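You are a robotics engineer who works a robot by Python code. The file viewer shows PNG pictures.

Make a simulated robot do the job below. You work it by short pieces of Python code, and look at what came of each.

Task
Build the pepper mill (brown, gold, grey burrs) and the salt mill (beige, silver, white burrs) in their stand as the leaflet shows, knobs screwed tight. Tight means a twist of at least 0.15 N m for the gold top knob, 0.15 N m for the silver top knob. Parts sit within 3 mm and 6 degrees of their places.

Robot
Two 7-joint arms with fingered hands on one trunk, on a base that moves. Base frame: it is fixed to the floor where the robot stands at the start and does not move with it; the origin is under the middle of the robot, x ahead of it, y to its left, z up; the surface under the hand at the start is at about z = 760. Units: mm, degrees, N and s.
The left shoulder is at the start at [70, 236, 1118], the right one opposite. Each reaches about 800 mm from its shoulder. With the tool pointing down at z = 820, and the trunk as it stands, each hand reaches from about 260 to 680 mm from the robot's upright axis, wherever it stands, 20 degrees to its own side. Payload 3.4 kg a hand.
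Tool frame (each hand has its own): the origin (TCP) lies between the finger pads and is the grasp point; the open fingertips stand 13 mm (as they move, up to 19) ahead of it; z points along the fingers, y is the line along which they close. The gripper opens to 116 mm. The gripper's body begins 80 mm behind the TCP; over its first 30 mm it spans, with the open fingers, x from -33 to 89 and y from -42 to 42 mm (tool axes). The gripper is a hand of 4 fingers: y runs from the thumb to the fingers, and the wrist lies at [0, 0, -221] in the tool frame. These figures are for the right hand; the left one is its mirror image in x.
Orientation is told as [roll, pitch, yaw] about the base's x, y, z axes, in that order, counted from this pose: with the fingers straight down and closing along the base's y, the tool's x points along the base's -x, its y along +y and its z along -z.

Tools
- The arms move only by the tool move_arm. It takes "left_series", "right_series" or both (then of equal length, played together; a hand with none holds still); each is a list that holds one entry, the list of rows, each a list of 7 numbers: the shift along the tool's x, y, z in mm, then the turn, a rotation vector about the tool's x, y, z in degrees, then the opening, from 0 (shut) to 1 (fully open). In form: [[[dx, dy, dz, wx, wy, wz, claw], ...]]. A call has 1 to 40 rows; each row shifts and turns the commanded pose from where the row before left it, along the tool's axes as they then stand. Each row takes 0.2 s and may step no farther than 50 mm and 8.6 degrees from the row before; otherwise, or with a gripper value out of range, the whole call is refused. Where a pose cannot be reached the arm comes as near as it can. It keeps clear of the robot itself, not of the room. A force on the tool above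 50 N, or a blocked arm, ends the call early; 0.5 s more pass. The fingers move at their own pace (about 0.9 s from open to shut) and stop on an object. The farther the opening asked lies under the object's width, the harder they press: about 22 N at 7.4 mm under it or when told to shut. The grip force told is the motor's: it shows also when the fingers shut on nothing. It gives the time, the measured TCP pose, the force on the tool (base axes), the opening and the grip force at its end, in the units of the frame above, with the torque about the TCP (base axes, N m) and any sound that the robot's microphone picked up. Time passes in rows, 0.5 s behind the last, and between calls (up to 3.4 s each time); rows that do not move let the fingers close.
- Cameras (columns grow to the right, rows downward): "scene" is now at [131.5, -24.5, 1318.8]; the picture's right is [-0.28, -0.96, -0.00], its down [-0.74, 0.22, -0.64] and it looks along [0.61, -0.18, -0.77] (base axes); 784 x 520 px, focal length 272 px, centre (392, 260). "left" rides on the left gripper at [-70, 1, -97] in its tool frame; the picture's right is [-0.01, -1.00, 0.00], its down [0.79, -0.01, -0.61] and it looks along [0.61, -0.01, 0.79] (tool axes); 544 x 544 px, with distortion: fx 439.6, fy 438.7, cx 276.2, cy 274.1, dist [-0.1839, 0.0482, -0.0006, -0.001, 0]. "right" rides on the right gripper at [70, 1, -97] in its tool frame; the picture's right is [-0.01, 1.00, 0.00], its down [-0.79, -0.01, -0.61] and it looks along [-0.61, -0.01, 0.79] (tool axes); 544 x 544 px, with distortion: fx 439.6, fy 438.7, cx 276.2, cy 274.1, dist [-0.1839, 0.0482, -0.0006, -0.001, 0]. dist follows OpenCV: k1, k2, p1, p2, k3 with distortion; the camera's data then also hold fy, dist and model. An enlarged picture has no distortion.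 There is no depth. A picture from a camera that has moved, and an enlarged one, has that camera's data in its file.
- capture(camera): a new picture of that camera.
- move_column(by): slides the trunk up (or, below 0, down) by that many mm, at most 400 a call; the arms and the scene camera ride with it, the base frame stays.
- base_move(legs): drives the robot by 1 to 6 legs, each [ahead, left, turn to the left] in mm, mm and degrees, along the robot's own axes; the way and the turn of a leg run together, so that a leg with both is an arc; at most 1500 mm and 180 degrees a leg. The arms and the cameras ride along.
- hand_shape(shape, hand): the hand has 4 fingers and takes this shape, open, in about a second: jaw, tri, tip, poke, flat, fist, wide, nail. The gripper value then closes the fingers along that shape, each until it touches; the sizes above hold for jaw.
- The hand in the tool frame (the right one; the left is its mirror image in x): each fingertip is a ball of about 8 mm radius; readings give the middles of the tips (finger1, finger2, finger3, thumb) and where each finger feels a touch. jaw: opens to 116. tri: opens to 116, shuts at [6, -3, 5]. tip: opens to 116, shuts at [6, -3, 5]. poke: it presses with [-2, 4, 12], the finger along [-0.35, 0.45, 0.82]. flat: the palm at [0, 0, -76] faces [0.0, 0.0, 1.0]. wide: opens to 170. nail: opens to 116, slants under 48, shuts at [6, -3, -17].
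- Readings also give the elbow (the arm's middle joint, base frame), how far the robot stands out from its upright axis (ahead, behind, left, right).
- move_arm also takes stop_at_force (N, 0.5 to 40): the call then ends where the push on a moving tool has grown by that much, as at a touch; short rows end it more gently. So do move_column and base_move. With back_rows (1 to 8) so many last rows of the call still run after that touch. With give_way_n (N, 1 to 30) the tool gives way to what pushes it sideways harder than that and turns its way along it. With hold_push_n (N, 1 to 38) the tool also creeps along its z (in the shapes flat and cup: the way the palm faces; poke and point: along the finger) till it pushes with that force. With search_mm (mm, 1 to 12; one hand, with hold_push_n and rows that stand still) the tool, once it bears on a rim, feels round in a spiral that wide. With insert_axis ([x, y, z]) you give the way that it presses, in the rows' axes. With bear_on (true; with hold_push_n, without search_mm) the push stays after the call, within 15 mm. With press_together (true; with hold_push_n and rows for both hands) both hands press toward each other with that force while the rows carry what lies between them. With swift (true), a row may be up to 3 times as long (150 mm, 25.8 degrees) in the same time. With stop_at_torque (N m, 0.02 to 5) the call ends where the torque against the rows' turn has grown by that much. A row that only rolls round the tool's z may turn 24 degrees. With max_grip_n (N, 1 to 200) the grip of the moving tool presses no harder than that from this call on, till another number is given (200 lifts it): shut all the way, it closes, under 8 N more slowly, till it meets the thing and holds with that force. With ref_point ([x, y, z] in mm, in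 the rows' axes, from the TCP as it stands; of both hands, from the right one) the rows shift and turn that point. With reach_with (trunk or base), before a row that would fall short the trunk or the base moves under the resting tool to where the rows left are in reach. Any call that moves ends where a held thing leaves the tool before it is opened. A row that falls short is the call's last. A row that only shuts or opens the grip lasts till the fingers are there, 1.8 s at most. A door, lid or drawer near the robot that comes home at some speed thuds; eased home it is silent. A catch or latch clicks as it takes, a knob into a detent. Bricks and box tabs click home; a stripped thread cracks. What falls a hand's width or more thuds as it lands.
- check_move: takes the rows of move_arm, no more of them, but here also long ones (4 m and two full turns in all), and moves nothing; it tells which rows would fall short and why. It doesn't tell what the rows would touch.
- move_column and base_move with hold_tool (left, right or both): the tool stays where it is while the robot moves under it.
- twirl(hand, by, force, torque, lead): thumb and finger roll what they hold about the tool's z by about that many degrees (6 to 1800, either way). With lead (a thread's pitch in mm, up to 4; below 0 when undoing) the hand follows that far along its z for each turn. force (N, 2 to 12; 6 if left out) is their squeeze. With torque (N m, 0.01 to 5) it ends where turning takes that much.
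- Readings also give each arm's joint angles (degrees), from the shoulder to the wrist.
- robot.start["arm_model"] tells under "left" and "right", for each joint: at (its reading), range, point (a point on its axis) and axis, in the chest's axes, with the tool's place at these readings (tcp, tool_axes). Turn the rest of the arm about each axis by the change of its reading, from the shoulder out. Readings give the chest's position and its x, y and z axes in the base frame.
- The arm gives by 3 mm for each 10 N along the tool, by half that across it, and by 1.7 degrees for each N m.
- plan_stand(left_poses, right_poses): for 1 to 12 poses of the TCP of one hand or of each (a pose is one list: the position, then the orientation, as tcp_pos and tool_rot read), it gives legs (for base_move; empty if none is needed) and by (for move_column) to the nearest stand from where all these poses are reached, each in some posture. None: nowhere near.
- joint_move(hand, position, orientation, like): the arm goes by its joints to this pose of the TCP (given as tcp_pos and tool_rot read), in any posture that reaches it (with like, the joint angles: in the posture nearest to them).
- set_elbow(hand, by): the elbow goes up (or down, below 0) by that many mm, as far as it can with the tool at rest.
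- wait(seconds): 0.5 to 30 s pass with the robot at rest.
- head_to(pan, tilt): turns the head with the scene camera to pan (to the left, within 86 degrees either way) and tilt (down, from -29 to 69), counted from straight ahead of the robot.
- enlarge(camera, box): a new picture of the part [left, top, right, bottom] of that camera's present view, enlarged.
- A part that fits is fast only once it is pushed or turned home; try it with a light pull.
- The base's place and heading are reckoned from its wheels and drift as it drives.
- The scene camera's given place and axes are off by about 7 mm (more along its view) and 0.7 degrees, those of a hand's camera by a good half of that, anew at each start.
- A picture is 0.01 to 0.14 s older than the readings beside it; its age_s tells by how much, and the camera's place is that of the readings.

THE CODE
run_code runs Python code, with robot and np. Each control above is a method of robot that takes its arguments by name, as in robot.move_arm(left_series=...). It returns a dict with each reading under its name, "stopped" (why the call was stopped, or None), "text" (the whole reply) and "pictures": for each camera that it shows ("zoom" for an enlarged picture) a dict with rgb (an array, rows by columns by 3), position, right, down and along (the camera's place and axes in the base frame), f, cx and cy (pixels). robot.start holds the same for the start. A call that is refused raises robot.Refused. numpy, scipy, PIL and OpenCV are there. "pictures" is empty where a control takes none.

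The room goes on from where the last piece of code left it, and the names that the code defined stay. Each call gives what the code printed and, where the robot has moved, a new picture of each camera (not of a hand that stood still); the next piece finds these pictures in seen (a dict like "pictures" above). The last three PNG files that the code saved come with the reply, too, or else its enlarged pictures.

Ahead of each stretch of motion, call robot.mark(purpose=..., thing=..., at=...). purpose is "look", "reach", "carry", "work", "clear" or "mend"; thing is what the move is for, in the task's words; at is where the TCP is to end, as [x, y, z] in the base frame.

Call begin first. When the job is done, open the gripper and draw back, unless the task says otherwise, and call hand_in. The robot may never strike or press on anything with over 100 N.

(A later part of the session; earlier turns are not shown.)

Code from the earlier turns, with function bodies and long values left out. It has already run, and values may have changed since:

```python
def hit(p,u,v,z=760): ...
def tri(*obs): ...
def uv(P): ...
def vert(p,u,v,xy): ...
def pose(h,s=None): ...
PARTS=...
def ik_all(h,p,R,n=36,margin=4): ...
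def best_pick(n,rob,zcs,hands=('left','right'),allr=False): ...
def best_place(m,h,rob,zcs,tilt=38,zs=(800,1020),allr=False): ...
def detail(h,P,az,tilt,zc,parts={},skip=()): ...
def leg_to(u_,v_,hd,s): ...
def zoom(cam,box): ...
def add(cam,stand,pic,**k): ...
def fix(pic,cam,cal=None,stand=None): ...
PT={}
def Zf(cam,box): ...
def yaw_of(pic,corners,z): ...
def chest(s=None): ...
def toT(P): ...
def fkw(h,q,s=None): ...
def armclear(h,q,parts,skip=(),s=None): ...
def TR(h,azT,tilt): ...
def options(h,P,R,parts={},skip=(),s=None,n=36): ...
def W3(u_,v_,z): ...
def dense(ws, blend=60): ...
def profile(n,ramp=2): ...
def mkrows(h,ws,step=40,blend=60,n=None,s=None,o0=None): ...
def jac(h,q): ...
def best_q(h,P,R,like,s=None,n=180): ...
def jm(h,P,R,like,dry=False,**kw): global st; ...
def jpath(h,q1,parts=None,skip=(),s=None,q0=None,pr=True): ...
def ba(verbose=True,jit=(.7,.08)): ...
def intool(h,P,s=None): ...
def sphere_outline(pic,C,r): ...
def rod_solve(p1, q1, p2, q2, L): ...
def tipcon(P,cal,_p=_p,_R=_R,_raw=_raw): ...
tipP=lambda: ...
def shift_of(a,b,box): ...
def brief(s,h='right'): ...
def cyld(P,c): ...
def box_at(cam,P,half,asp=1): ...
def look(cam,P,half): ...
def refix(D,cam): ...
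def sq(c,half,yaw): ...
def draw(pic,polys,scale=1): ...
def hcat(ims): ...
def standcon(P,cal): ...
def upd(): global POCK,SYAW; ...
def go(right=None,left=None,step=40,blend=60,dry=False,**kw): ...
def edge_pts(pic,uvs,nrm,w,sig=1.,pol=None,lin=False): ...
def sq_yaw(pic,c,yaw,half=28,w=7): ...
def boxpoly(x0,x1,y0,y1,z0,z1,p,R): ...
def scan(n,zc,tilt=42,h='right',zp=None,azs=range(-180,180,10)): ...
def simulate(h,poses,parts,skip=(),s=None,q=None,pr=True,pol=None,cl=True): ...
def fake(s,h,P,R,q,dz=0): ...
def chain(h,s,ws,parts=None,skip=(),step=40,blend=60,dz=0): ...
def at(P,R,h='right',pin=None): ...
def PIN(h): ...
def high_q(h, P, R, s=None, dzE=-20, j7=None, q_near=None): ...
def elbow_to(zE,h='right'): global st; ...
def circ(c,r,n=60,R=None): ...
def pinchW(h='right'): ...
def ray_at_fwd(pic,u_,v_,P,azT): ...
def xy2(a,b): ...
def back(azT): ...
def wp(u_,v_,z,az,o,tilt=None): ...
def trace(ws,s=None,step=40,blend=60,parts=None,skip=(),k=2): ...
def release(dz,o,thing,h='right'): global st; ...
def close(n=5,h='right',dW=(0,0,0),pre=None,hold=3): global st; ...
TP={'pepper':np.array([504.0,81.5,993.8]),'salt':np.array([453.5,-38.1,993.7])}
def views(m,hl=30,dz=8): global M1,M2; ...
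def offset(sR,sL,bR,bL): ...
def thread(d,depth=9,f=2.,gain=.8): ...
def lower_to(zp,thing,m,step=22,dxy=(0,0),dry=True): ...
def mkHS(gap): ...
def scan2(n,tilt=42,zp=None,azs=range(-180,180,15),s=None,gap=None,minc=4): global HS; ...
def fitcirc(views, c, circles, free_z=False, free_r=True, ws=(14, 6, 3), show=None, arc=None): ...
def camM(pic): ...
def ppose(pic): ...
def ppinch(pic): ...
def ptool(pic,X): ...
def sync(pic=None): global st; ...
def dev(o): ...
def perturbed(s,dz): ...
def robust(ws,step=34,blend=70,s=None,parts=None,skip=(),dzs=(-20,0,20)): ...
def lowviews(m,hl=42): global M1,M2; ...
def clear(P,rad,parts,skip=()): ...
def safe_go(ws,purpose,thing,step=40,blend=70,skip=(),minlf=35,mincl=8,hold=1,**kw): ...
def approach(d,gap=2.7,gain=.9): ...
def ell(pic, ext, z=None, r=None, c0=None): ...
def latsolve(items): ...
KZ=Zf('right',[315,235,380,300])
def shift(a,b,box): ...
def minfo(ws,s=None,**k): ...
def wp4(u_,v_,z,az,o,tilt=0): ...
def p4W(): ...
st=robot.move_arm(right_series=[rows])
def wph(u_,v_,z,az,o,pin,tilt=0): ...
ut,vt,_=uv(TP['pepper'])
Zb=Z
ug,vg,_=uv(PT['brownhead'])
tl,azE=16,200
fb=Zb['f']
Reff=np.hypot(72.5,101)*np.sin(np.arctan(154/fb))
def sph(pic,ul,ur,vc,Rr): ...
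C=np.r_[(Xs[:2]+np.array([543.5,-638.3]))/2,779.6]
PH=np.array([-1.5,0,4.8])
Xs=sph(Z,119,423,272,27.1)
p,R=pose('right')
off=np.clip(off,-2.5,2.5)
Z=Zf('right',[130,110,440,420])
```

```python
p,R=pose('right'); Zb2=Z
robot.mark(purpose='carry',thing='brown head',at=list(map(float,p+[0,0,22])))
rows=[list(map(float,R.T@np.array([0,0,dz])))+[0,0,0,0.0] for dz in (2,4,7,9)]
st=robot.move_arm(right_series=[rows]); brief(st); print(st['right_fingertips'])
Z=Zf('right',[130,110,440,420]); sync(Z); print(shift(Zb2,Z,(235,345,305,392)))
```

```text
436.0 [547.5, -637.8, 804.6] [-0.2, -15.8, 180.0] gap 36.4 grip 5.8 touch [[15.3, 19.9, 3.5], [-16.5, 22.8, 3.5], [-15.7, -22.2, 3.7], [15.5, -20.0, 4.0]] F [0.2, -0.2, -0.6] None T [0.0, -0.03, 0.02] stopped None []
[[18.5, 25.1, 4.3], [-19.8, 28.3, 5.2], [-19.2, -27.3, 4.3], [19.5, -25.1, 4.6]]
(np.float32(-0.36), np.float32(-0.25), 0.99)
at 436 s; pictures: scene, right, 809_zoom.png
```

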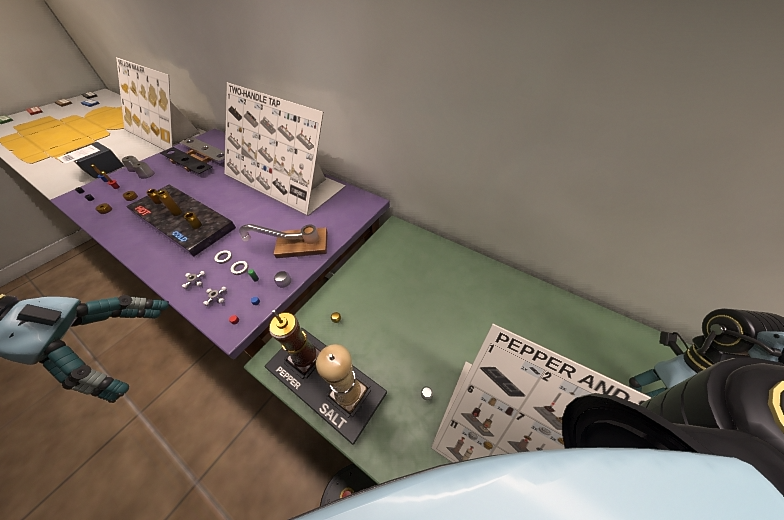

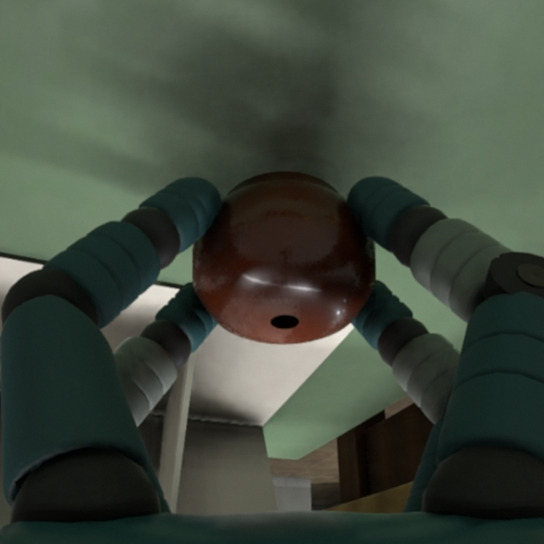

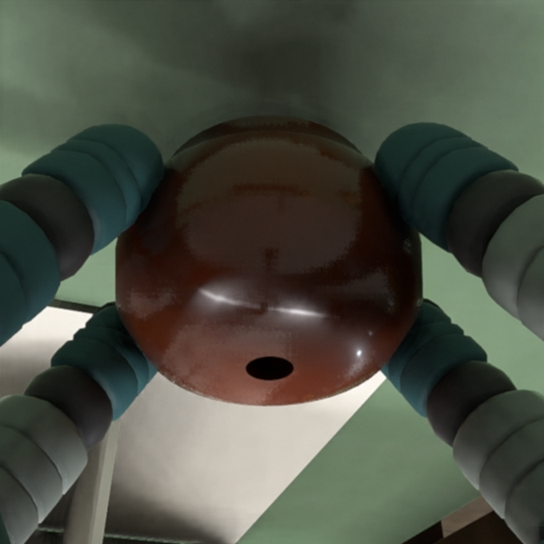

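```python
for k in ('brownhead','brownhead2'): PARTS.pop(k,None)
PH=np.array([-2.0,0,4.8])
ws=[wp4(ug+15,vg+50,835,azE,0,tl),wp4(430,-480,865,azE,0,tl),wp4(340,-280,950,205,0,tl),wp4(190,-135,1040,215,0,tl),wph(ut,vt,1026.5,220,0,PH,tl)]
safe_go(ws,'carry','brown head',step=32,blend=70); brief(st)
M1=Zf('right',[130,40,430,340]); sync(M1); M2=look('left',TP['pepper']+[0,0,20],54); print(p4W(),TP['pepper'])
```

```text
right 30 rows; min clear 35 pepshaft row 27 leaflet 50 maxerr 0.1 end q [100.  -3. -95.  69. -62.  91.  -9.] elbow [ 277. -351. 1246.] min mg 19
right tcp [ 513.    79.  1032.6] err [ 4.64 -1.89  2.04] [0.14 0.47 0.02] gap 35.6 grip 5.3 F [0.3, 0.4, 1.0] 
   q [101.5, -2.1, -95.0, 70.0, -61.3, 91.2, -9.5] elbow [595.8, -208.1, 1247.5] tips [[18.7, 24.4, 3.5], [-19.1, 27.3, 5.5], [-18.8, -26.2, 5.3], [19.4, -23.5, 3.8]]
stopped None ["right joints allow a turn about the tool's z of: [200.0, -160.0]"] chest [207.5, -193.4, 1193.5]
443.2 [513.0, 79.0, 1032.6] [-0.3, -16.4, -160.2] gap 35.6 grip 5.3 touch [[16.2, 19.9, 3.6], [-16.1, 21.9, 4.5], [-15.0, -21.6, 4.8], [16.3, -20.0, 3.9]] F [0.3, 0.4, 1.0] None T [0.04, -0.01, -0.01] stopped None []
[ 509.62   79.12 1028.  ] [505.3  79.8 993.3]
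at 443 s; pictures: scene, right, 813_zoom.png, 815_zoom.png
```

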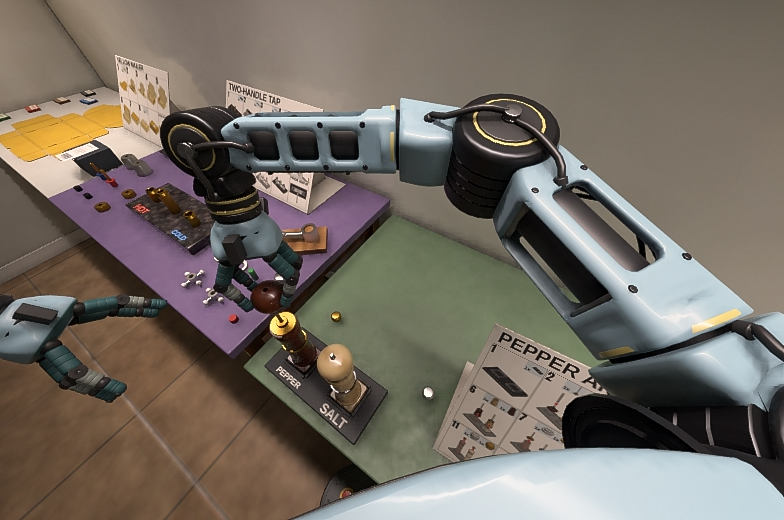

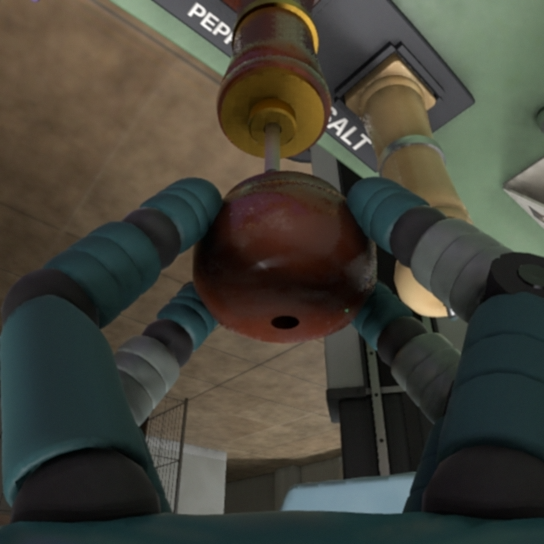

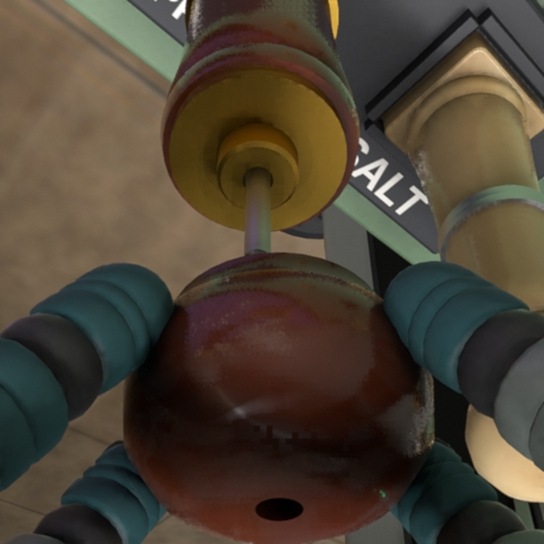

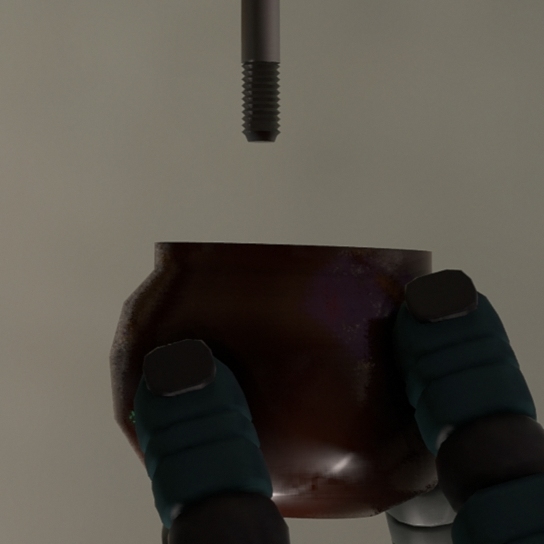

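```python
from scipy.spatial.transform import Rotation as Rot
Pm=TP['pepper']
d2=latsolve([(M1,(257.5,250),Pm,(279,400),Pm),(M2,(261,141),Pm,(293,246),Pm)]); print(d2)
p,R=pose('right'); Bc=p+R@PH+[0,0,-19.5]
dR=Rot.from_rotvec(np.radians(2.2)*np.array([-0.41,0.91,0])).as_matrix()
def tgt(dz): return (Bc+np.r_[d2*.9,dz]+dR@(p-Bc), dR@R, 0)
go(right=[tgt(-8),tgt(-13.0)],step=6,blend=1.5,hold=1); brief(st)
M1=Zf('right',[160,80,410,330]); sync(M1); M2=look('left',TP['pepper']+[0,0,12],48); print(p4W())
```

```text
n [ 0.33 -0.94] e -4.25
n [0.91 0.41] e -4.69
[-6.19  2.35]
right tcp [ 506.6   81.7 1019.1] err [ 0.45 -0.35 -0.36] [ 0.1  -0.26  0.09] gap 35.9 grip 5.5 F [0.4, 0.5, -0.3] 
   q [99.6, -3.4, -95.6, 67.9, -60.9, 91.3, -10.4] elbow [592.3, -203.4, 1236.7] tips [[18.7, 24.4, 3.5], [-19.2, 28.5, 4.7], [-18.8, -26.2, 5.3], [19.4, -23.5, 3.8]]
stopped None ["right joints allow a turn about the tool's z of: [200.0, -160.0]"] chest [207.5, -193.4, 1193.5]
445.0 [506.6, 81.7, 1019.1] [0.1, -18.3, -160.3] gap 35.9 grip 5.5 touch [[15.9, 21.1, 3.7], [-16.2, 22.9, 5.2], [-16.5, -21.2, 4.4], [16.4, -19.9, 4.6]] F [0.4, 0.5, -0.3] None T [-0.02, -0.01, 0.03] stopped None []
[ 504.98   81.32 1015.79]
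at 445 s; pictures: scene, right, 818_zoom.png, 820_zoom.png
```

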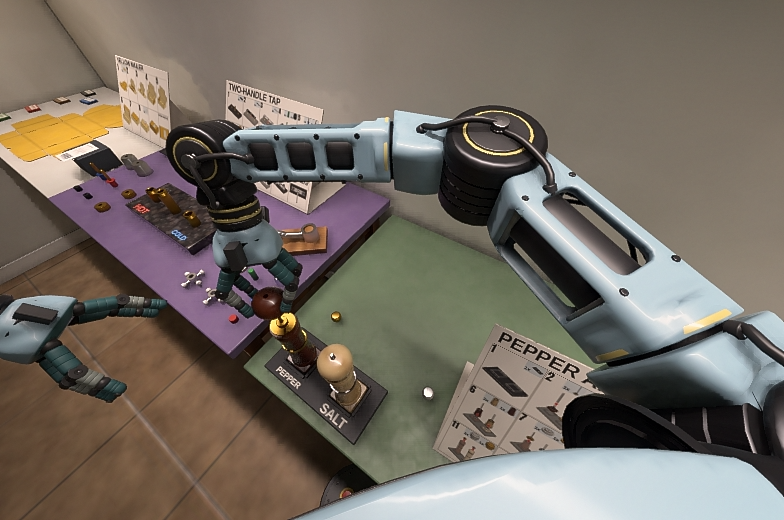

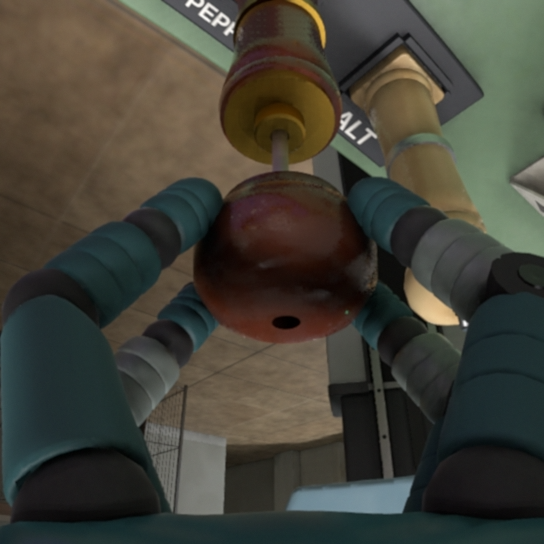

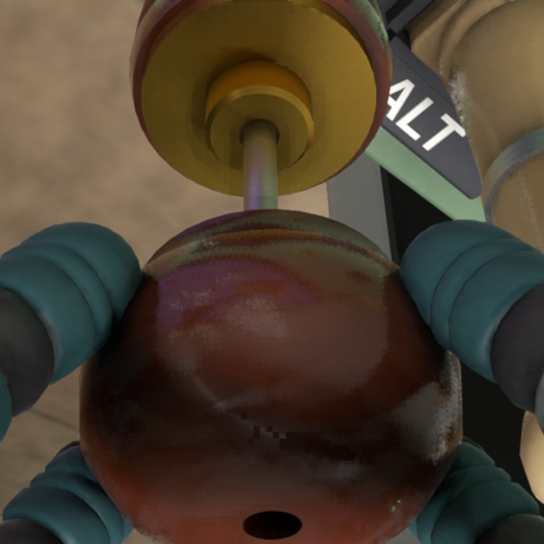

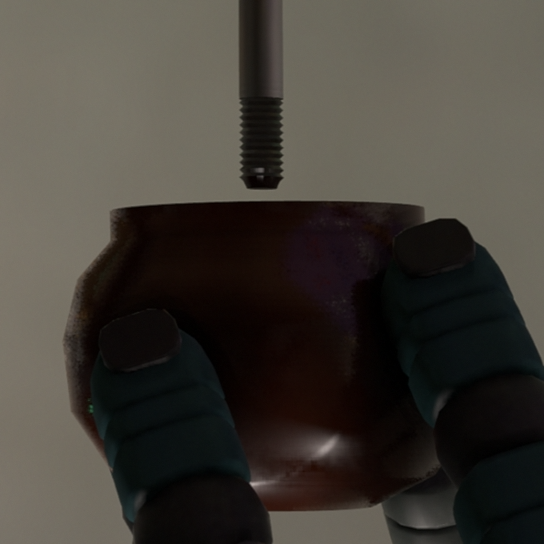

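```python
d2=latsolve([(M1,(261,208),Pm,(271,400),Pm),(M2,(261.5,188),Pm,(267.5,208),Pm)]); print(d2)
p,R=pose('right'); dd=np.r_[d2*.85,0]
robot.mark(purpose='carry',thing='brown head',at=list(map(float,p+dd+[0,0,-50])))
go(right=[(p+dd+[0,0,-2],R,0),(p+dd+[0,0,-51.3],R,0)],step=3.5,blend=0.5,stop_at_force=2.0); brief(st)
M1=Zf('right',[160,130,410,380]); sync(M1); M2=look('left',np.r_[TP['pepper'][:2],965],54); print(p4W())
```

```text
n [ 0.37 -0.93] e -0.96
n [0.91 0.41] e -0.78
[-1.12  0.59]
right tcp [508.   82.6 969.9] err [2.55 0.25 0.85] [ 0.18 -0.1   0.01] gap 36.9 grip 5.8 F [-0.1, -0.8, -1.3] 
   q [94.8, -3.9, -98.9, 68.0, -64.1, 86.7, -11.4] elbow [596.3, -200.1, 1211.5] tips [[18.7, 24.4, 3.5], [-18.6, 27.7, 5.0], [-19.0, -26.8, 4.1], [19.4, -23.5, 3.8]]
stopped stopped in row 18 (right hand): the force on the tool changed by as much as was asked; the commanded pose now lies on the row's line, as far along as the tool got ["right joints allow a turn about the tool's z of: [200.0, -160.0]", "stopped in row 18 (right hand): the force on the tool changed by as much as was asked; the commanded pose now lies on the row's line, as far along as the tool got"] chest [207.6, -193.2, 1193.4]
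449.5 [508.0, 82.6, 969.9] [0.2, -18.3, -160.3] gap 36.9 grip 5.8 touch [[15.9, 19.8, 4.5], [-15.9, 23.4, 3.8], [-16.0, -21.9, 3.7], [16.5, -20.4, 3.1]] F [-0.1, -0.8, -1.3] None T [0.02, 0.01, -0.02] stopped stopped in row 18 (right hand): the force on the tool changed by as much as was asked; the commanded pose now lies on the row's line, as far along as the tool got ["stopped in row 18 (right hand): the force on the tool changed by as much as was asked; the commanded pose now lies on the row's line, as far along as the tool got"]
[505.01  82.76 963.99]
at 449 s; pictures: scene, right, 823_zoom.png, 825_zoom.png
```

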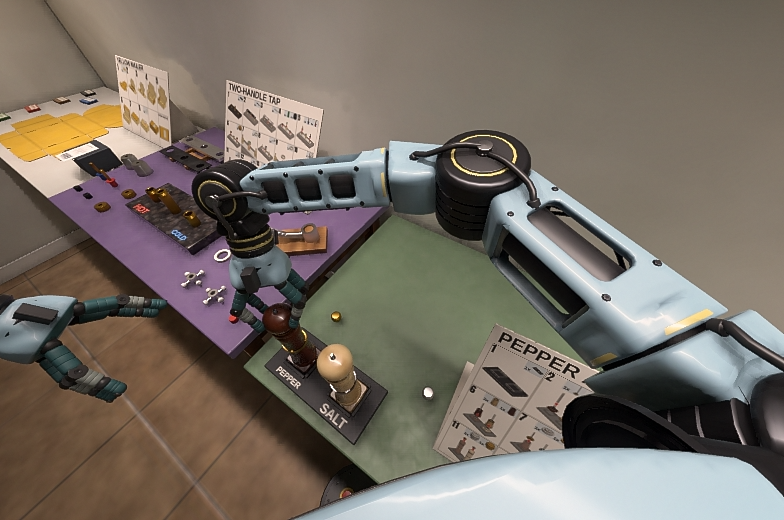

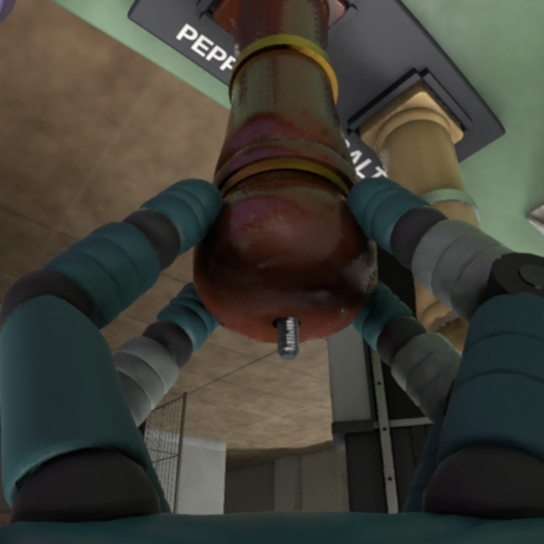

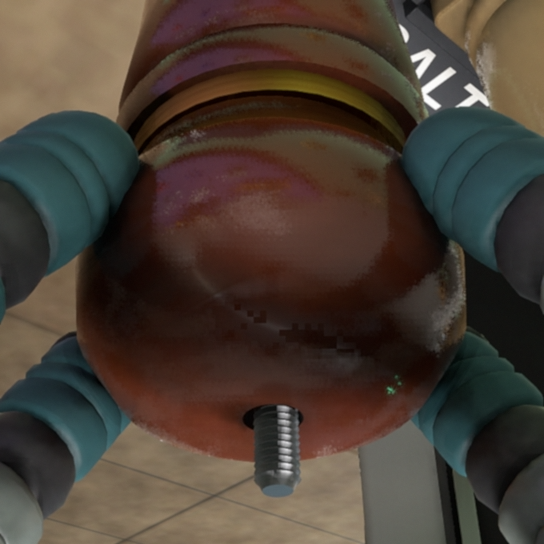

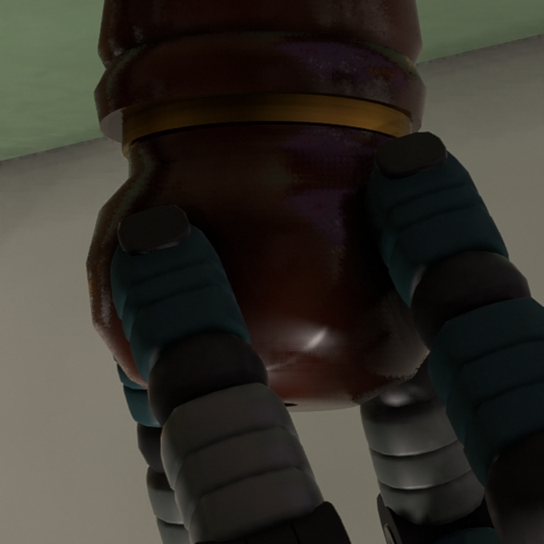

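```python
release(0,.62,'brown head')
PARTS['pepbody']=(95,-116,28,224)
A=look('left',PT['goldknob']-[0,0,10],24); B=look('scene',PT['goldknob']-[0,0,10],14)
scan2('goldknob',0,12,range(0,360,30),gap=40,minc=-30)
print()
scan2('silvknob',0,12,range(0,360,30),gap=40,minc=-30)
```

```text
450.6 [508.0, 82.6, 970.3] [0.1, -18.3, -160.3] gap 72.6 grip 0.0 touch None F [-0.8, -0.4, 1.0] [0.19, 0.1, -0.3] T [0.0, -0.02, -0.04] stopped None []
goldknob 0 hand 18 pepbody  | [  77    4 -110   63  -93   66 -159] Ez1124 leaf60 mg13 | [  85    1 -123   63  101  -58   20] Ez1153 leaf84 mg24
goldknob 30 hand 18 pepbody  | [  92   -9 -140   59  -56   50  164] Ez1182 leaf109 mg7 | [  84   -1 -122   59  101  -59  -11] Ez1148 leaf81 mg22
goldknob 60 hand 39 pepbody  | [  83   -3 -121   57  -79   60  138] Ez1144 leaf78 mg20 | [  83   -3 -121   57  101  -60  -42] Ez1144 leaf78 mg20
goldknob 90 hand 30 pepbody  | [  82   -4 -120   56  -80   61  109] Ez1142 leaf77 mg19 | [  82   -4 -120   56  100  -61  -71] Ez1142 leaf77 mg19
goldknob 120 hand 20 pepbody  | [  82   -4 -120   58  -81   61   82] Ez1143 leaf78 mg19 | [  82   -4 -120   58   99  -61  -98] Ez1143 leaf78 mg19
goldknob 150 hand 22 pepbody  | [  83   -3 -120   62  -82   60   54] Ez1146 leaf80 mg20 | [  83   -3 -120   62   98  -60 -126] Ez1146 leaf80 mg20
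goldknob 180 hand 16 pepbody  | [  84   -2 -121   66  -83   59   27] Ez1150 leaf83 mg21 | [  84   -2 -121   66   97  -59 -153] Ez1150 leaf83 mg19
goldknob 210 hand 27 pepbody  | [  85    0 -122   70  -83   58   -2] Ez1155 leaf86 mg23
goldknob 240 hand 18 pepbody  | [  86    2 -123   72  -83   57  -31] Ez1158 leaf89 mg24 | [  86    2 -123   72   97  -57  149] Ez1158 leaf89 mg23
goldknob 270 hand 31 pepbody  | [  86    3 -123   72  -83   57  -63] Ez1161 leaf91 mg24 | [  86    3 -123   72   97  -57  117] Ez1161 leaf91 mg24
goldknob 300 hand 39 pepbody  | [  86    3 -123   71  -82   57  -95] Ez1160 leaf91 mg24 | [  86    3 -123   71   98  -57   85] Ez1160 leaf91 mg24
goldknob 330 hand 23 pepbody  | [  86    2 -123   67  -80   57 -127] Ez1157 leaf88 mg24 | [  86    2 -123   67  100  -57   53] Ez1157 leaf88 mg24
at 451 s; pictures: scene, right, 829_zoom.png, 831_zoom.png
```

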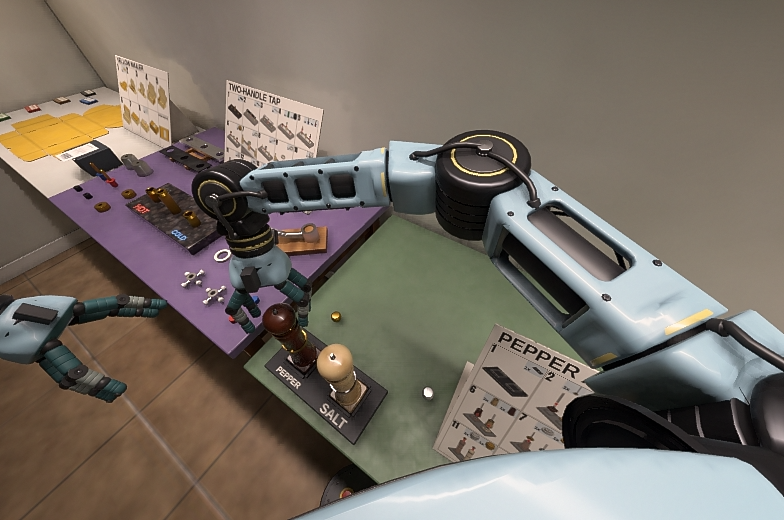

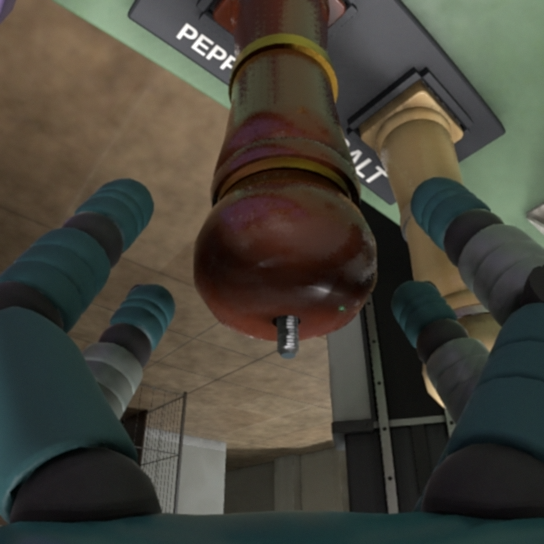

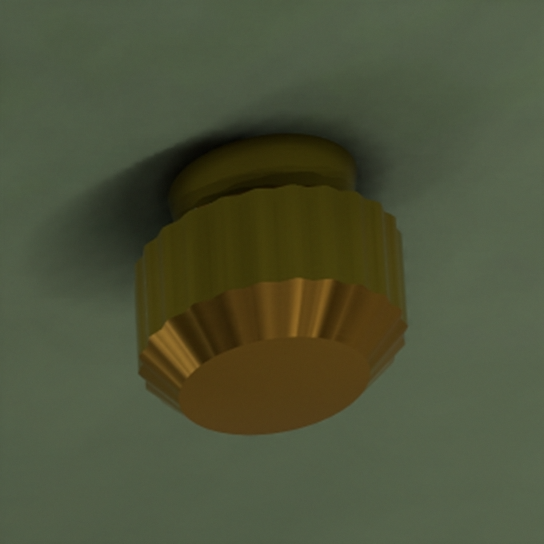

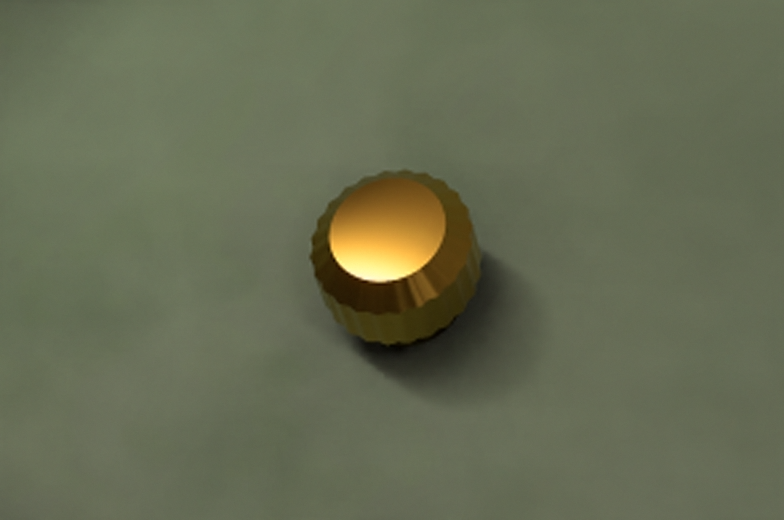

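```python
X,res=tri((A,275,385.5),(B,387.5,229)); print(X,res,PT['goldknob'])
G=X.copy(); ug,vg,_=uv(G)
camd=np.linalg.norm(np.array(A['position'])-G); print('r body',137*camd/A['f']*0.985,'r top',97*camd/A['f']*0.985)
nd=(np.array(A['position'])-G)[:2]; nd/=np.linalg.norm(nd)
print(vert(A,285,277,G[:2]+nd*12.5),vert(A,290,186,G[:2]+nd*12.5),vert(A,290,134,G[:2]+nd*8.7))
P0=p4W(); u0,v0,_=uv(P0)
azE=300
ws=[wp4(u0+6,v0+4,1018,222,.64,16),wp(200,-100,1022,255,.5,6),wp(ug+25,vg,930,292,.4,0),wp(ug+8,vg,840,azE,.36,0),wp(ug,vg,797,azE,.36,0)]
r=chain('right',st,ws,skip=(),blend=40); trace(ws,blend=40)
r2=chain('right',r,[wp(ug,vg,772,azE,.33,0)],skip=('goldknob',))
r3=chain('right',r2,[wp(ug+3,vg,800,azE,0,0),wp(ug+12,vg,960,305,0,0),wp(180,-108,1025,325,0,0),wp(ut,vt,1016,370,0,0)],skip=('goldknob',),step=32)
```

```text
[617.81  48.5  782.68] [0.0, 0.0] [617.9   48.65 780.4 ]
r body 14.438997740805402 r top 10.223231977066598
[611.48  59.38 778.58] [612.22  59.95 769.06] [614.74  57.08 761.13]
right 18 rows; min clear -7 pepbody row 0 leaflet 75 maxerr 0.1 end q [  81.    9. -109.   74.  -94.   68.  -93.] elbow [ 323. -387. 1140.] min mg 19
    [ 96.  -4. -98.  68. -64.  88. -12.] [ 276. -345. 1217.] -7 pepbody 130
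    [100.  -3. -96.  68. -63.  92. -16.] [ 277. -349. 1241.] 22 pepbody 142
    [101.   1. -96.  71. -67.  93. -30.] [ 292. -360. 1246.] 27 pepshaft 143
    [102.   6. -96.  75. -72.  93. -44.] [ 309. -375. 1249.] 42 pepbody 142
    [100.  10. -98.  79. -76.  90. -58.] [ 325. -386. 1239.] 52 pepbody 137
    [  97.   13. -100.   82.  -81.   85.  -72.] [ 338. -397. 1223.] 46 pepbody 129
    [  93.   16. -102.   83.  -85.   80.  -85.] [ 346. -405. 1204.] 55 pepbody 119
    [  87.   13. -106.   80.  -90.   73.  -92.] [ 338. -397. 1171.] 49 pepbody 99
    [  81.   10. -109.   75.  -93.   68.  -93.] [ 325. -388. 1144.] 18 goldknob 79
right 1 rows; min clear 39 pepbody row 0 leaflet 62 maxerr 0.0 end q [  78.    8. -110.   71.  -95.   65.  -95.] elbow [ 316. -385. 1126.] min mg 31
right 20 rows; min clear 23 pepbody row 19 leaflet 67 maxerr 0.3 end q [ 100.    1.  -92.   84.  -80.   90. -149.] elbow [ 294. -360. 1239.] min mg 23
at 451 s; pictures: none, as the robot has not moved
```

```python
def width(pic,ul,ur,vc,P):
    def ray(u_,v_):
        d=np.array(pic['along'])+np.array(pic['right'])*(u_-pic['cx'])/pic['f']+np.array(pic['down'])*(v_-pic['cy'])/pic['f']; return d/np.linalg.norm(d)
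    a,b=ray(ul,vc),ray(ur,vc); h=np.arccos(a@b)/2
    return np.linalg.norm(np.array(pic['position'])-P)*np.sin(h)
print('left',width(A,135,407,300,G-[0,0,9]),'scene',width(B,309,479,255,G-[0,0,6]),'right/silver',width(KZ,103,437,285,PT['silvknob']-[0,0,8]))
Ks=PT['silvknob']; nd=(np.array(KZ['position'])-Ks)[:2]; nd/=np.linalg.norm(nd)
print('top',vert(KZ,272,401,Ks[:2]),'cyl top',vert(KZ,270,322,Ks[:2]+nd*12.8),'cyl bot',vert(KZ,268,190,Ks[:2]+nd*12.8),'foot',vert(KZ,262,97,Ks[:2]+nd*9))
print('foot r',width(KZ,146,379,125,Ks-[0,0,20]))
```

```text
left 12.79693358027005 scene 13.11184218476478 right/silver 12.631301675517703
top [ 488.43 -199.56  780.5 ] cyl top [ 500.86 -202.6   776.73] cyl bot [ 500.83 -202.77  766.86] foot [ 497.18 -201.67  758.86]
foot r 8.888114926236813
at 451 s; pictures: none, as the robot has not moved
```

```python
G=PT['goldknob'].copy(); ug,vg,_=uv(G)
ws=[wp4(u0+6,v0+4,1020,222,.64,16),wp(200,-100,1024,255,.5,6),wp(ug+25,vg,930,292,.4,0),wp(ug+8,vg,840,azE,.36,0),wp(ug,vg,799,azE,.36,0)]
safe_go(ws,'reach','gold top knob',blend=40,mincl=-10); brief(st)
Z=Zf('right',[190,60,380,250]); sync(Z); print(pinchW(),uv(pinchW()))
```

```text
right 18 rows; min clear -7 pepbody row 0 leaflet 76 maxerr 0.1 end q [  81.    9. -109.   75.  -94.   68.  -93.] elbow [ 324. -387. 1141.] min mg 19
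right tcp [620.2  29.9 801.2] err [-1.4  0.5 -2.1] [ 0.08  0.12 -0.2 ] gap 41.7 grip 0.1 F [0.0, 0.1, 0.1] 
   q [79.8, 9.3, -107.9, 74.6, -94.9, 68.4, -92.9] elbow [622.9, -255.3, 1134.6] tips [[19.0, 28.6, 5.8], [-18.5, 27.8, 3.8], [-18.7, -28.8, 4.6], [18.7, -29.0, 4.0]]
stopped None ["right joints allow a turn about the tool's z of: [270.0, -70.0]"] chest [207.7, -193.8, 1193.5]
454.7 [620.2, 29.9, 801.2] [-0.1, 0.1, -80.5] gap 41.7 grip 0.1 touch None F [0.0, 0.1, 0.1] None T [0.0, 0.04, -0.02] stopped None []
[615.63  48.12 797.16] [ 211.32 -108.29  797.16]
at 455 s; pictures: scene, right, 835_zoom.png
```

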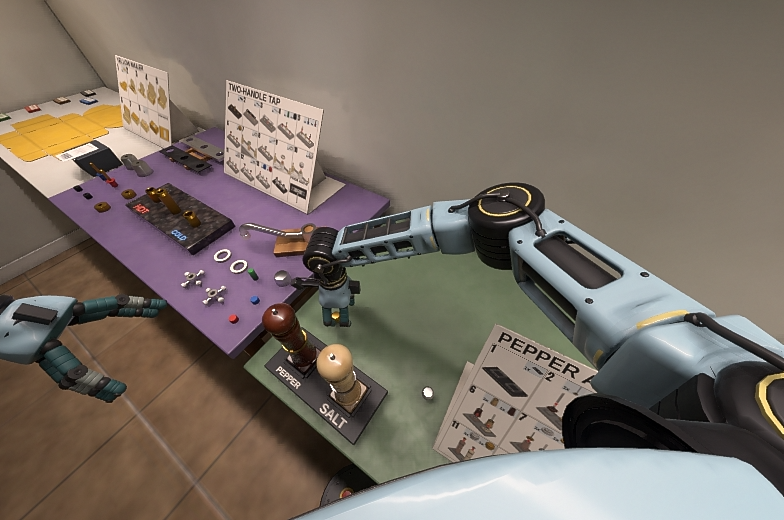

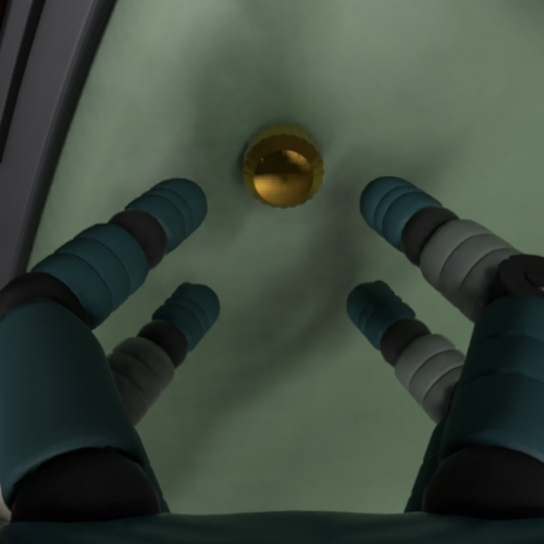

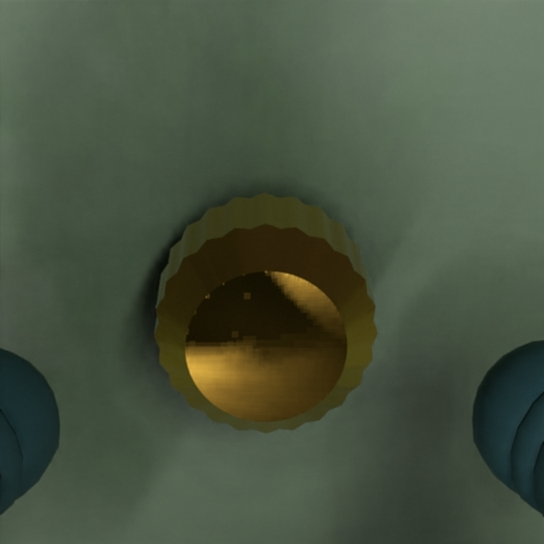

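```python
c,rt=ell(Z,(185,348,270,421),z=780.5,c0=G); c2,_=ell(Z,(154,378,225,433),z=776.8,c0=G); print(G)
C=np.r_[(c[:2]+G[:2])/2,772.0]; R=TR('right',azE,0)
PK=np.array([19.1,-0.2,4.4])
robot.mark(purpose='reach',thing='gold top knob',at=list(map(float,at(C,R,pin=PK))))
go(right=[(at(C+[0,0,8],R,pin=PK),R,.33),(at(C+[0,0,0.5],R,pin=PK),R,.3)],step=8,blend=3,hold=1); brief(st)
Z=Zf('right',[190,100,380,290]); sync(Z)
def pkW():
    p,R=pose('right'); return p+R@PK
print(pkW()-C)
S=look('scene',G-[0,0,6],18); A=look('left',G-[0,0,6],36)
```

```text
centre [615.9  49.  780.5] uv [ 211.2 -107.4  780.5] r 9.01 res [ 0.1 -0.1 -0.1  0.1]
centre [615.8  48.9 776.8] uv [ 211.3 -107.5  776.8] r 12.62 res [ 0.4 -0.4 -0.4  0.5]
[617.9   48.65 780.4 ]
right tcp [623.   30.1 777.6] err [2.71 0.08 0.7 ] [-0.07  0.39  0.3 ] gap 35.2 grip 0.0 F [0.1, 0.5, 0.0] 
   q [77.0, 7.5, -108.9, 70.4, -95.8, 66.4, -94.9] elbow [618.6, -248.3, 1122.4] tips [[18.9, 25.1, 4.5], [-19.1, 25.7, 3.5], [-18.8, -25.4, 5.3], [18.7, -25.7, 4.3]]
stopped None ["right joints allow a turn about the tool's z of: [270.0, -70.0]"] chest [207.7, -193.7, 1193.5]
456.5 [623.0, 30.1, 777.6] [-0.4, 0.0, -80.0] gap 35.2 grip 0.0 touch None F [0.1, 0.5, 0.0] None T [0.02, 0.02, -0.04] stopped None []
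[0.66 0.86 2.22]
at 457 s; pictures: scene, right, 838_zoom.png, 840_zoom.png, 842_zoom.png
```

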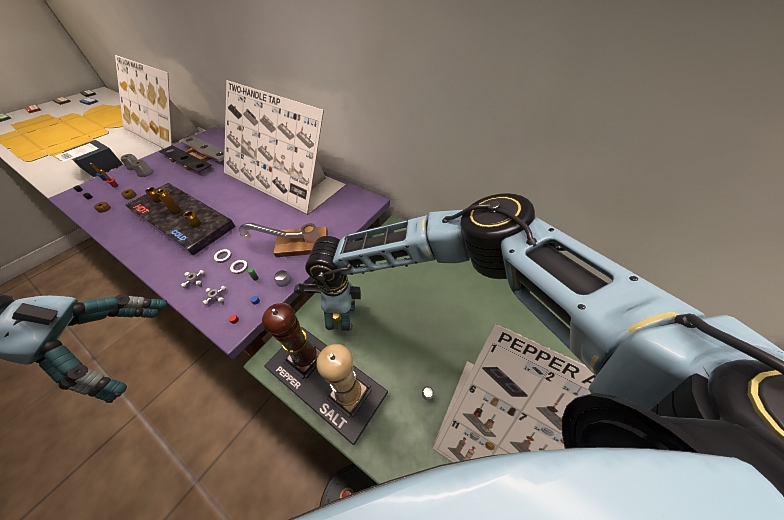

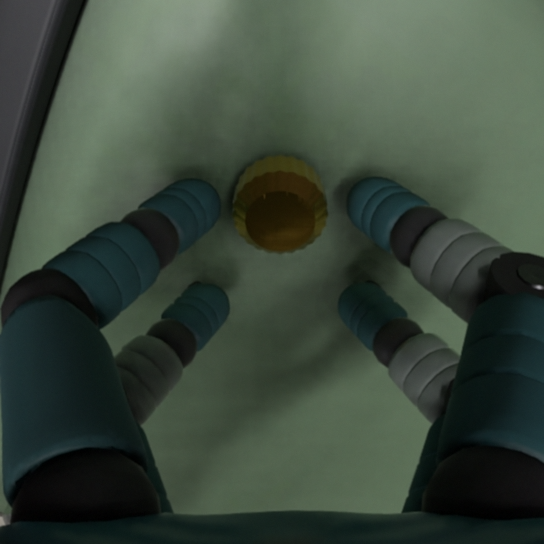

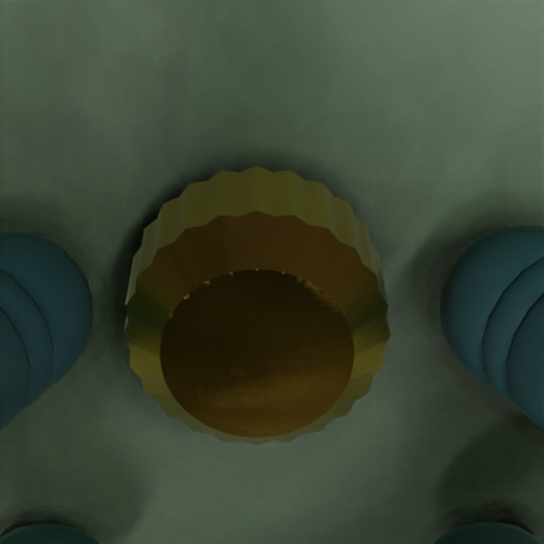

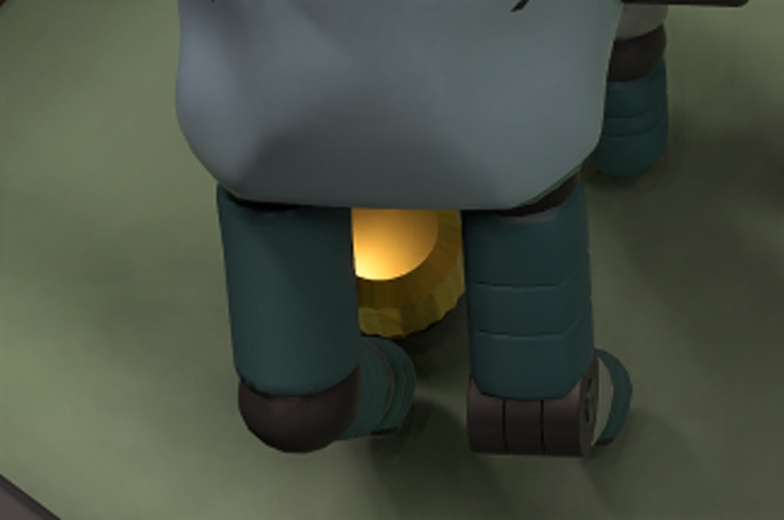

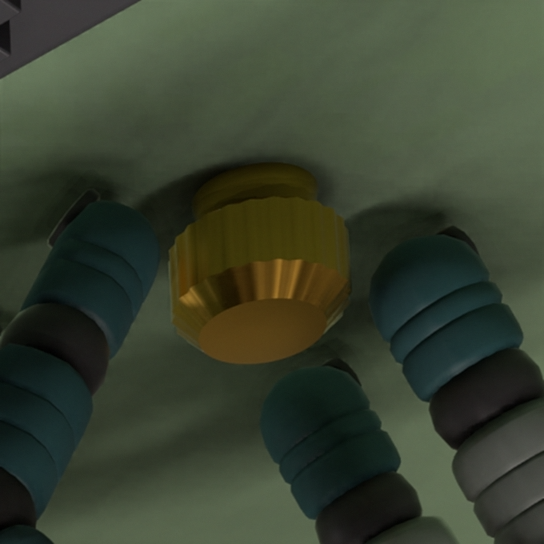

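```python
c,_=ell(Z,(160,354,269,438),r=9.0,c0=G); c2,_=ell(Z,(126,389,211,444),r=12.62,c0=G)
p,R=pose('right'); print('top',R.T@(c-p),'band top',R.T@(c2-p))
kc=(R.T@(c-p)+[0,0,8.5]+R.T@(c2-p)+[0,0,4.8])/2; print('band centre in tool',kc)
off=R@(kc-PK); print(off)
if np.linalg.norm(off)<3.5:
    close(6,dW=tuple(off*.8),hold=7)
    Z=Zf('right',[190,100,380,290]); sync(Z); A=look('left',G-[0,0,6],36)
```

```text
centre [616.5  49.7 782. ] uv [ 211.6 -106.5  782. ] r 9.0 res [-0.3  0.3  0.3 -0.3]
centre [616.6  49.5 777.4] uv [ 211.8 -106.7  777.4] r 12.62 res [-0.5  0.5  0.6 -0.7]
top [19.31 -1.19 -3.34] band top [19.05 -1.12  1.27]
band centre in tool [19.18 -1.16  5.62]
[-0.96 -0.09 -1.21]
458.7 [620.5, 31.1, 776.4] [-0.4, 0.1, -79.9] gap 11.5 grip 6.1 touch [[19.0, 13.0, 5.5], None, None, [18.9, -10.5, 4.9]] F [0.3, 0.4, 0.9] [-0.1, 0.04, 0.12] T [0.0, -0.02, 0.01] stopped None []
[[19.2, 18.5, 4.9], [-18.6, 7.8, 4.9], [-18.8, -6.2, 4.6], [19.3, -18.6, 5.0]]
at 459 s; pictures: scene, right, 845_zoom.png, 847_zoom.png
```

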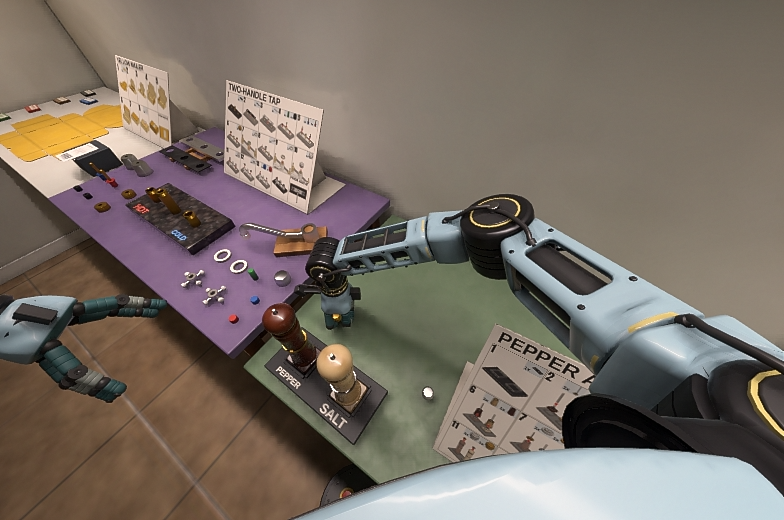

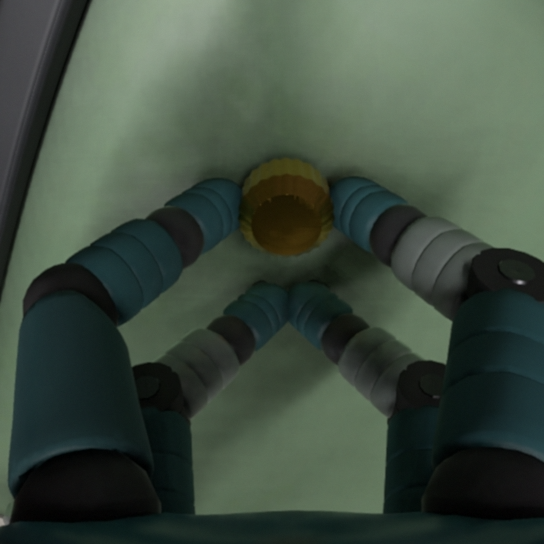

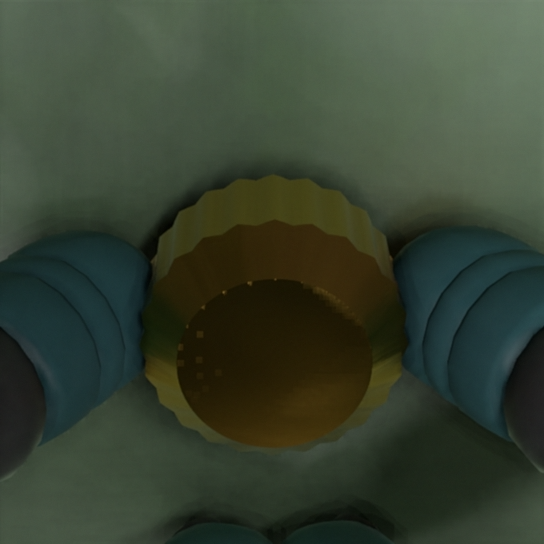

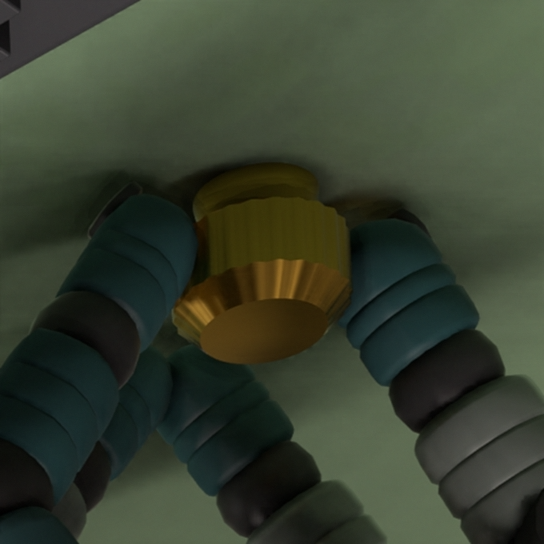

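```python
c,_=ell(Z,(177,373,278,448),r=9.0,c0=G); p,R=pose('right'); kt=R.T@(c-p); print(kt); Zk=Z
PKn=np.array([kt[0],kt[1],4.6])
PARTS.pop('goldknob',None)
ws=[(p+[0,0,16],R,0),wp(ug+10,vg,880,302,0,0),wp(ug+10,vg,985,312,0,0),wp(170,-109,1030,340,0,0),wph(ut,vt,1016,372,0,PKn)]
trace(ws,step=30,blend=50)
safe_go(ws,'carry','gold top knob',step=30,blend=50); brief(st)
M1=Zf('right',[190,60,380,250]); sync(M1); M2=look('left',TP['pepper']+[0,0,10],42); print(pkW(),TP['pepper'])
```

```text
centre [615.9  48.8 780.8] uv [ 211.3 -107.6  780.8] r 9.0 res [-0.3  0.3  0.3 -0.4]
[19.2   0.45 -4.87]
    [  78.    8. -109.   72.  -96.   67.  -94.] [ 318. -386. 1127.] 36 pepbody 64
    [  83.   11. -106.   78.  -93.   71.  -94.] [ 331. -392. 1152.] 42 pepbody 86
    [  89.   14. -103.   82.  -89.   77.  -96.] [ 342. -399. 1181.] 49 pepbody 106
    [  94.   15.  -99.   83.  -85.   82. -101.] [ 345. -404. 1208.] 53 pepbody 121
    [  98.   15.  -96.   83.  -82.   86. -109.] [ 343. -403. 1227.] 62 pepbody 130
    [  99.   13.  -94.   83.  -81.   89. -117.] [ 336. -397. 1236.] 55 pepbody 135
    [ 100.   11.  -93.   83.  -80.   90. -125.] [ 328. -390. 1242.] 50 pepbody 138
    [ 100.    8.  -92.   83.  -80.   91. -133.] [ 319. -382. 1243.] 42 pepbody 139
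    [ 100.    5.  -91.   84.  -80.   91. -141.] [ 309. -373. 1240.] 31 pepbody 139
    [  99.    3.  -91.   84.  -81.   90. -148.] [ 299. -364. 1238.] 25 pepbody 138
    [  99.    1.  -91.   84.  -81.   90. -151.] [ 295. -360. 1237.] 23 pepshaft 138
right 21 rows; min clear 23 pepshaft row 20 leaflet 64 maxerr 0.3 end q [  99.    1.  -91.   84.  -81.   90. -151.] elbow [ 295. -360. 1237.] min mg 21
right tcp [ 525.6   77.7 1020.4] err [ 1.37  1.12 -0.2 ] [ 0.07 -0.21 -0.3 ] gap 13.0 grip 5.8 F [-0.9, 0.4, 0.8] 
   q [99.2, 1.0, -90.9, 83.4, -81.1, 90.3, -150.3] elbow [608.6, -219.9, 1240.0] tips [[18.7, 18.7, 4.2], [-19.4, 6.5, 5.2], [-18.7, -5.1, 5.5], [19.7, -18.0, 3.8]]
stopped None ["right joints allow a turn about the tool's z of: [340.0, -20.0]"] chest [208.6, -194.0, 1192.8]
463.4 [525.6, 77.7, 1020.4] [0.1, -0.2, -8.6] gap 13.0 grip 5.8 touch [[18.5, 11.7, 3.8], None, None, [18.8, -11.4, 4.4]] F [-0.9, 0.4, 0.8] None T [0.04, -0.01, 0.01] stopped None []
[ 506.25   80.61 1015.22] [505.3  79.8 993.3]
at 463 s; pictures: scene, right, 851_zoom.png, 853_zoom.png
```

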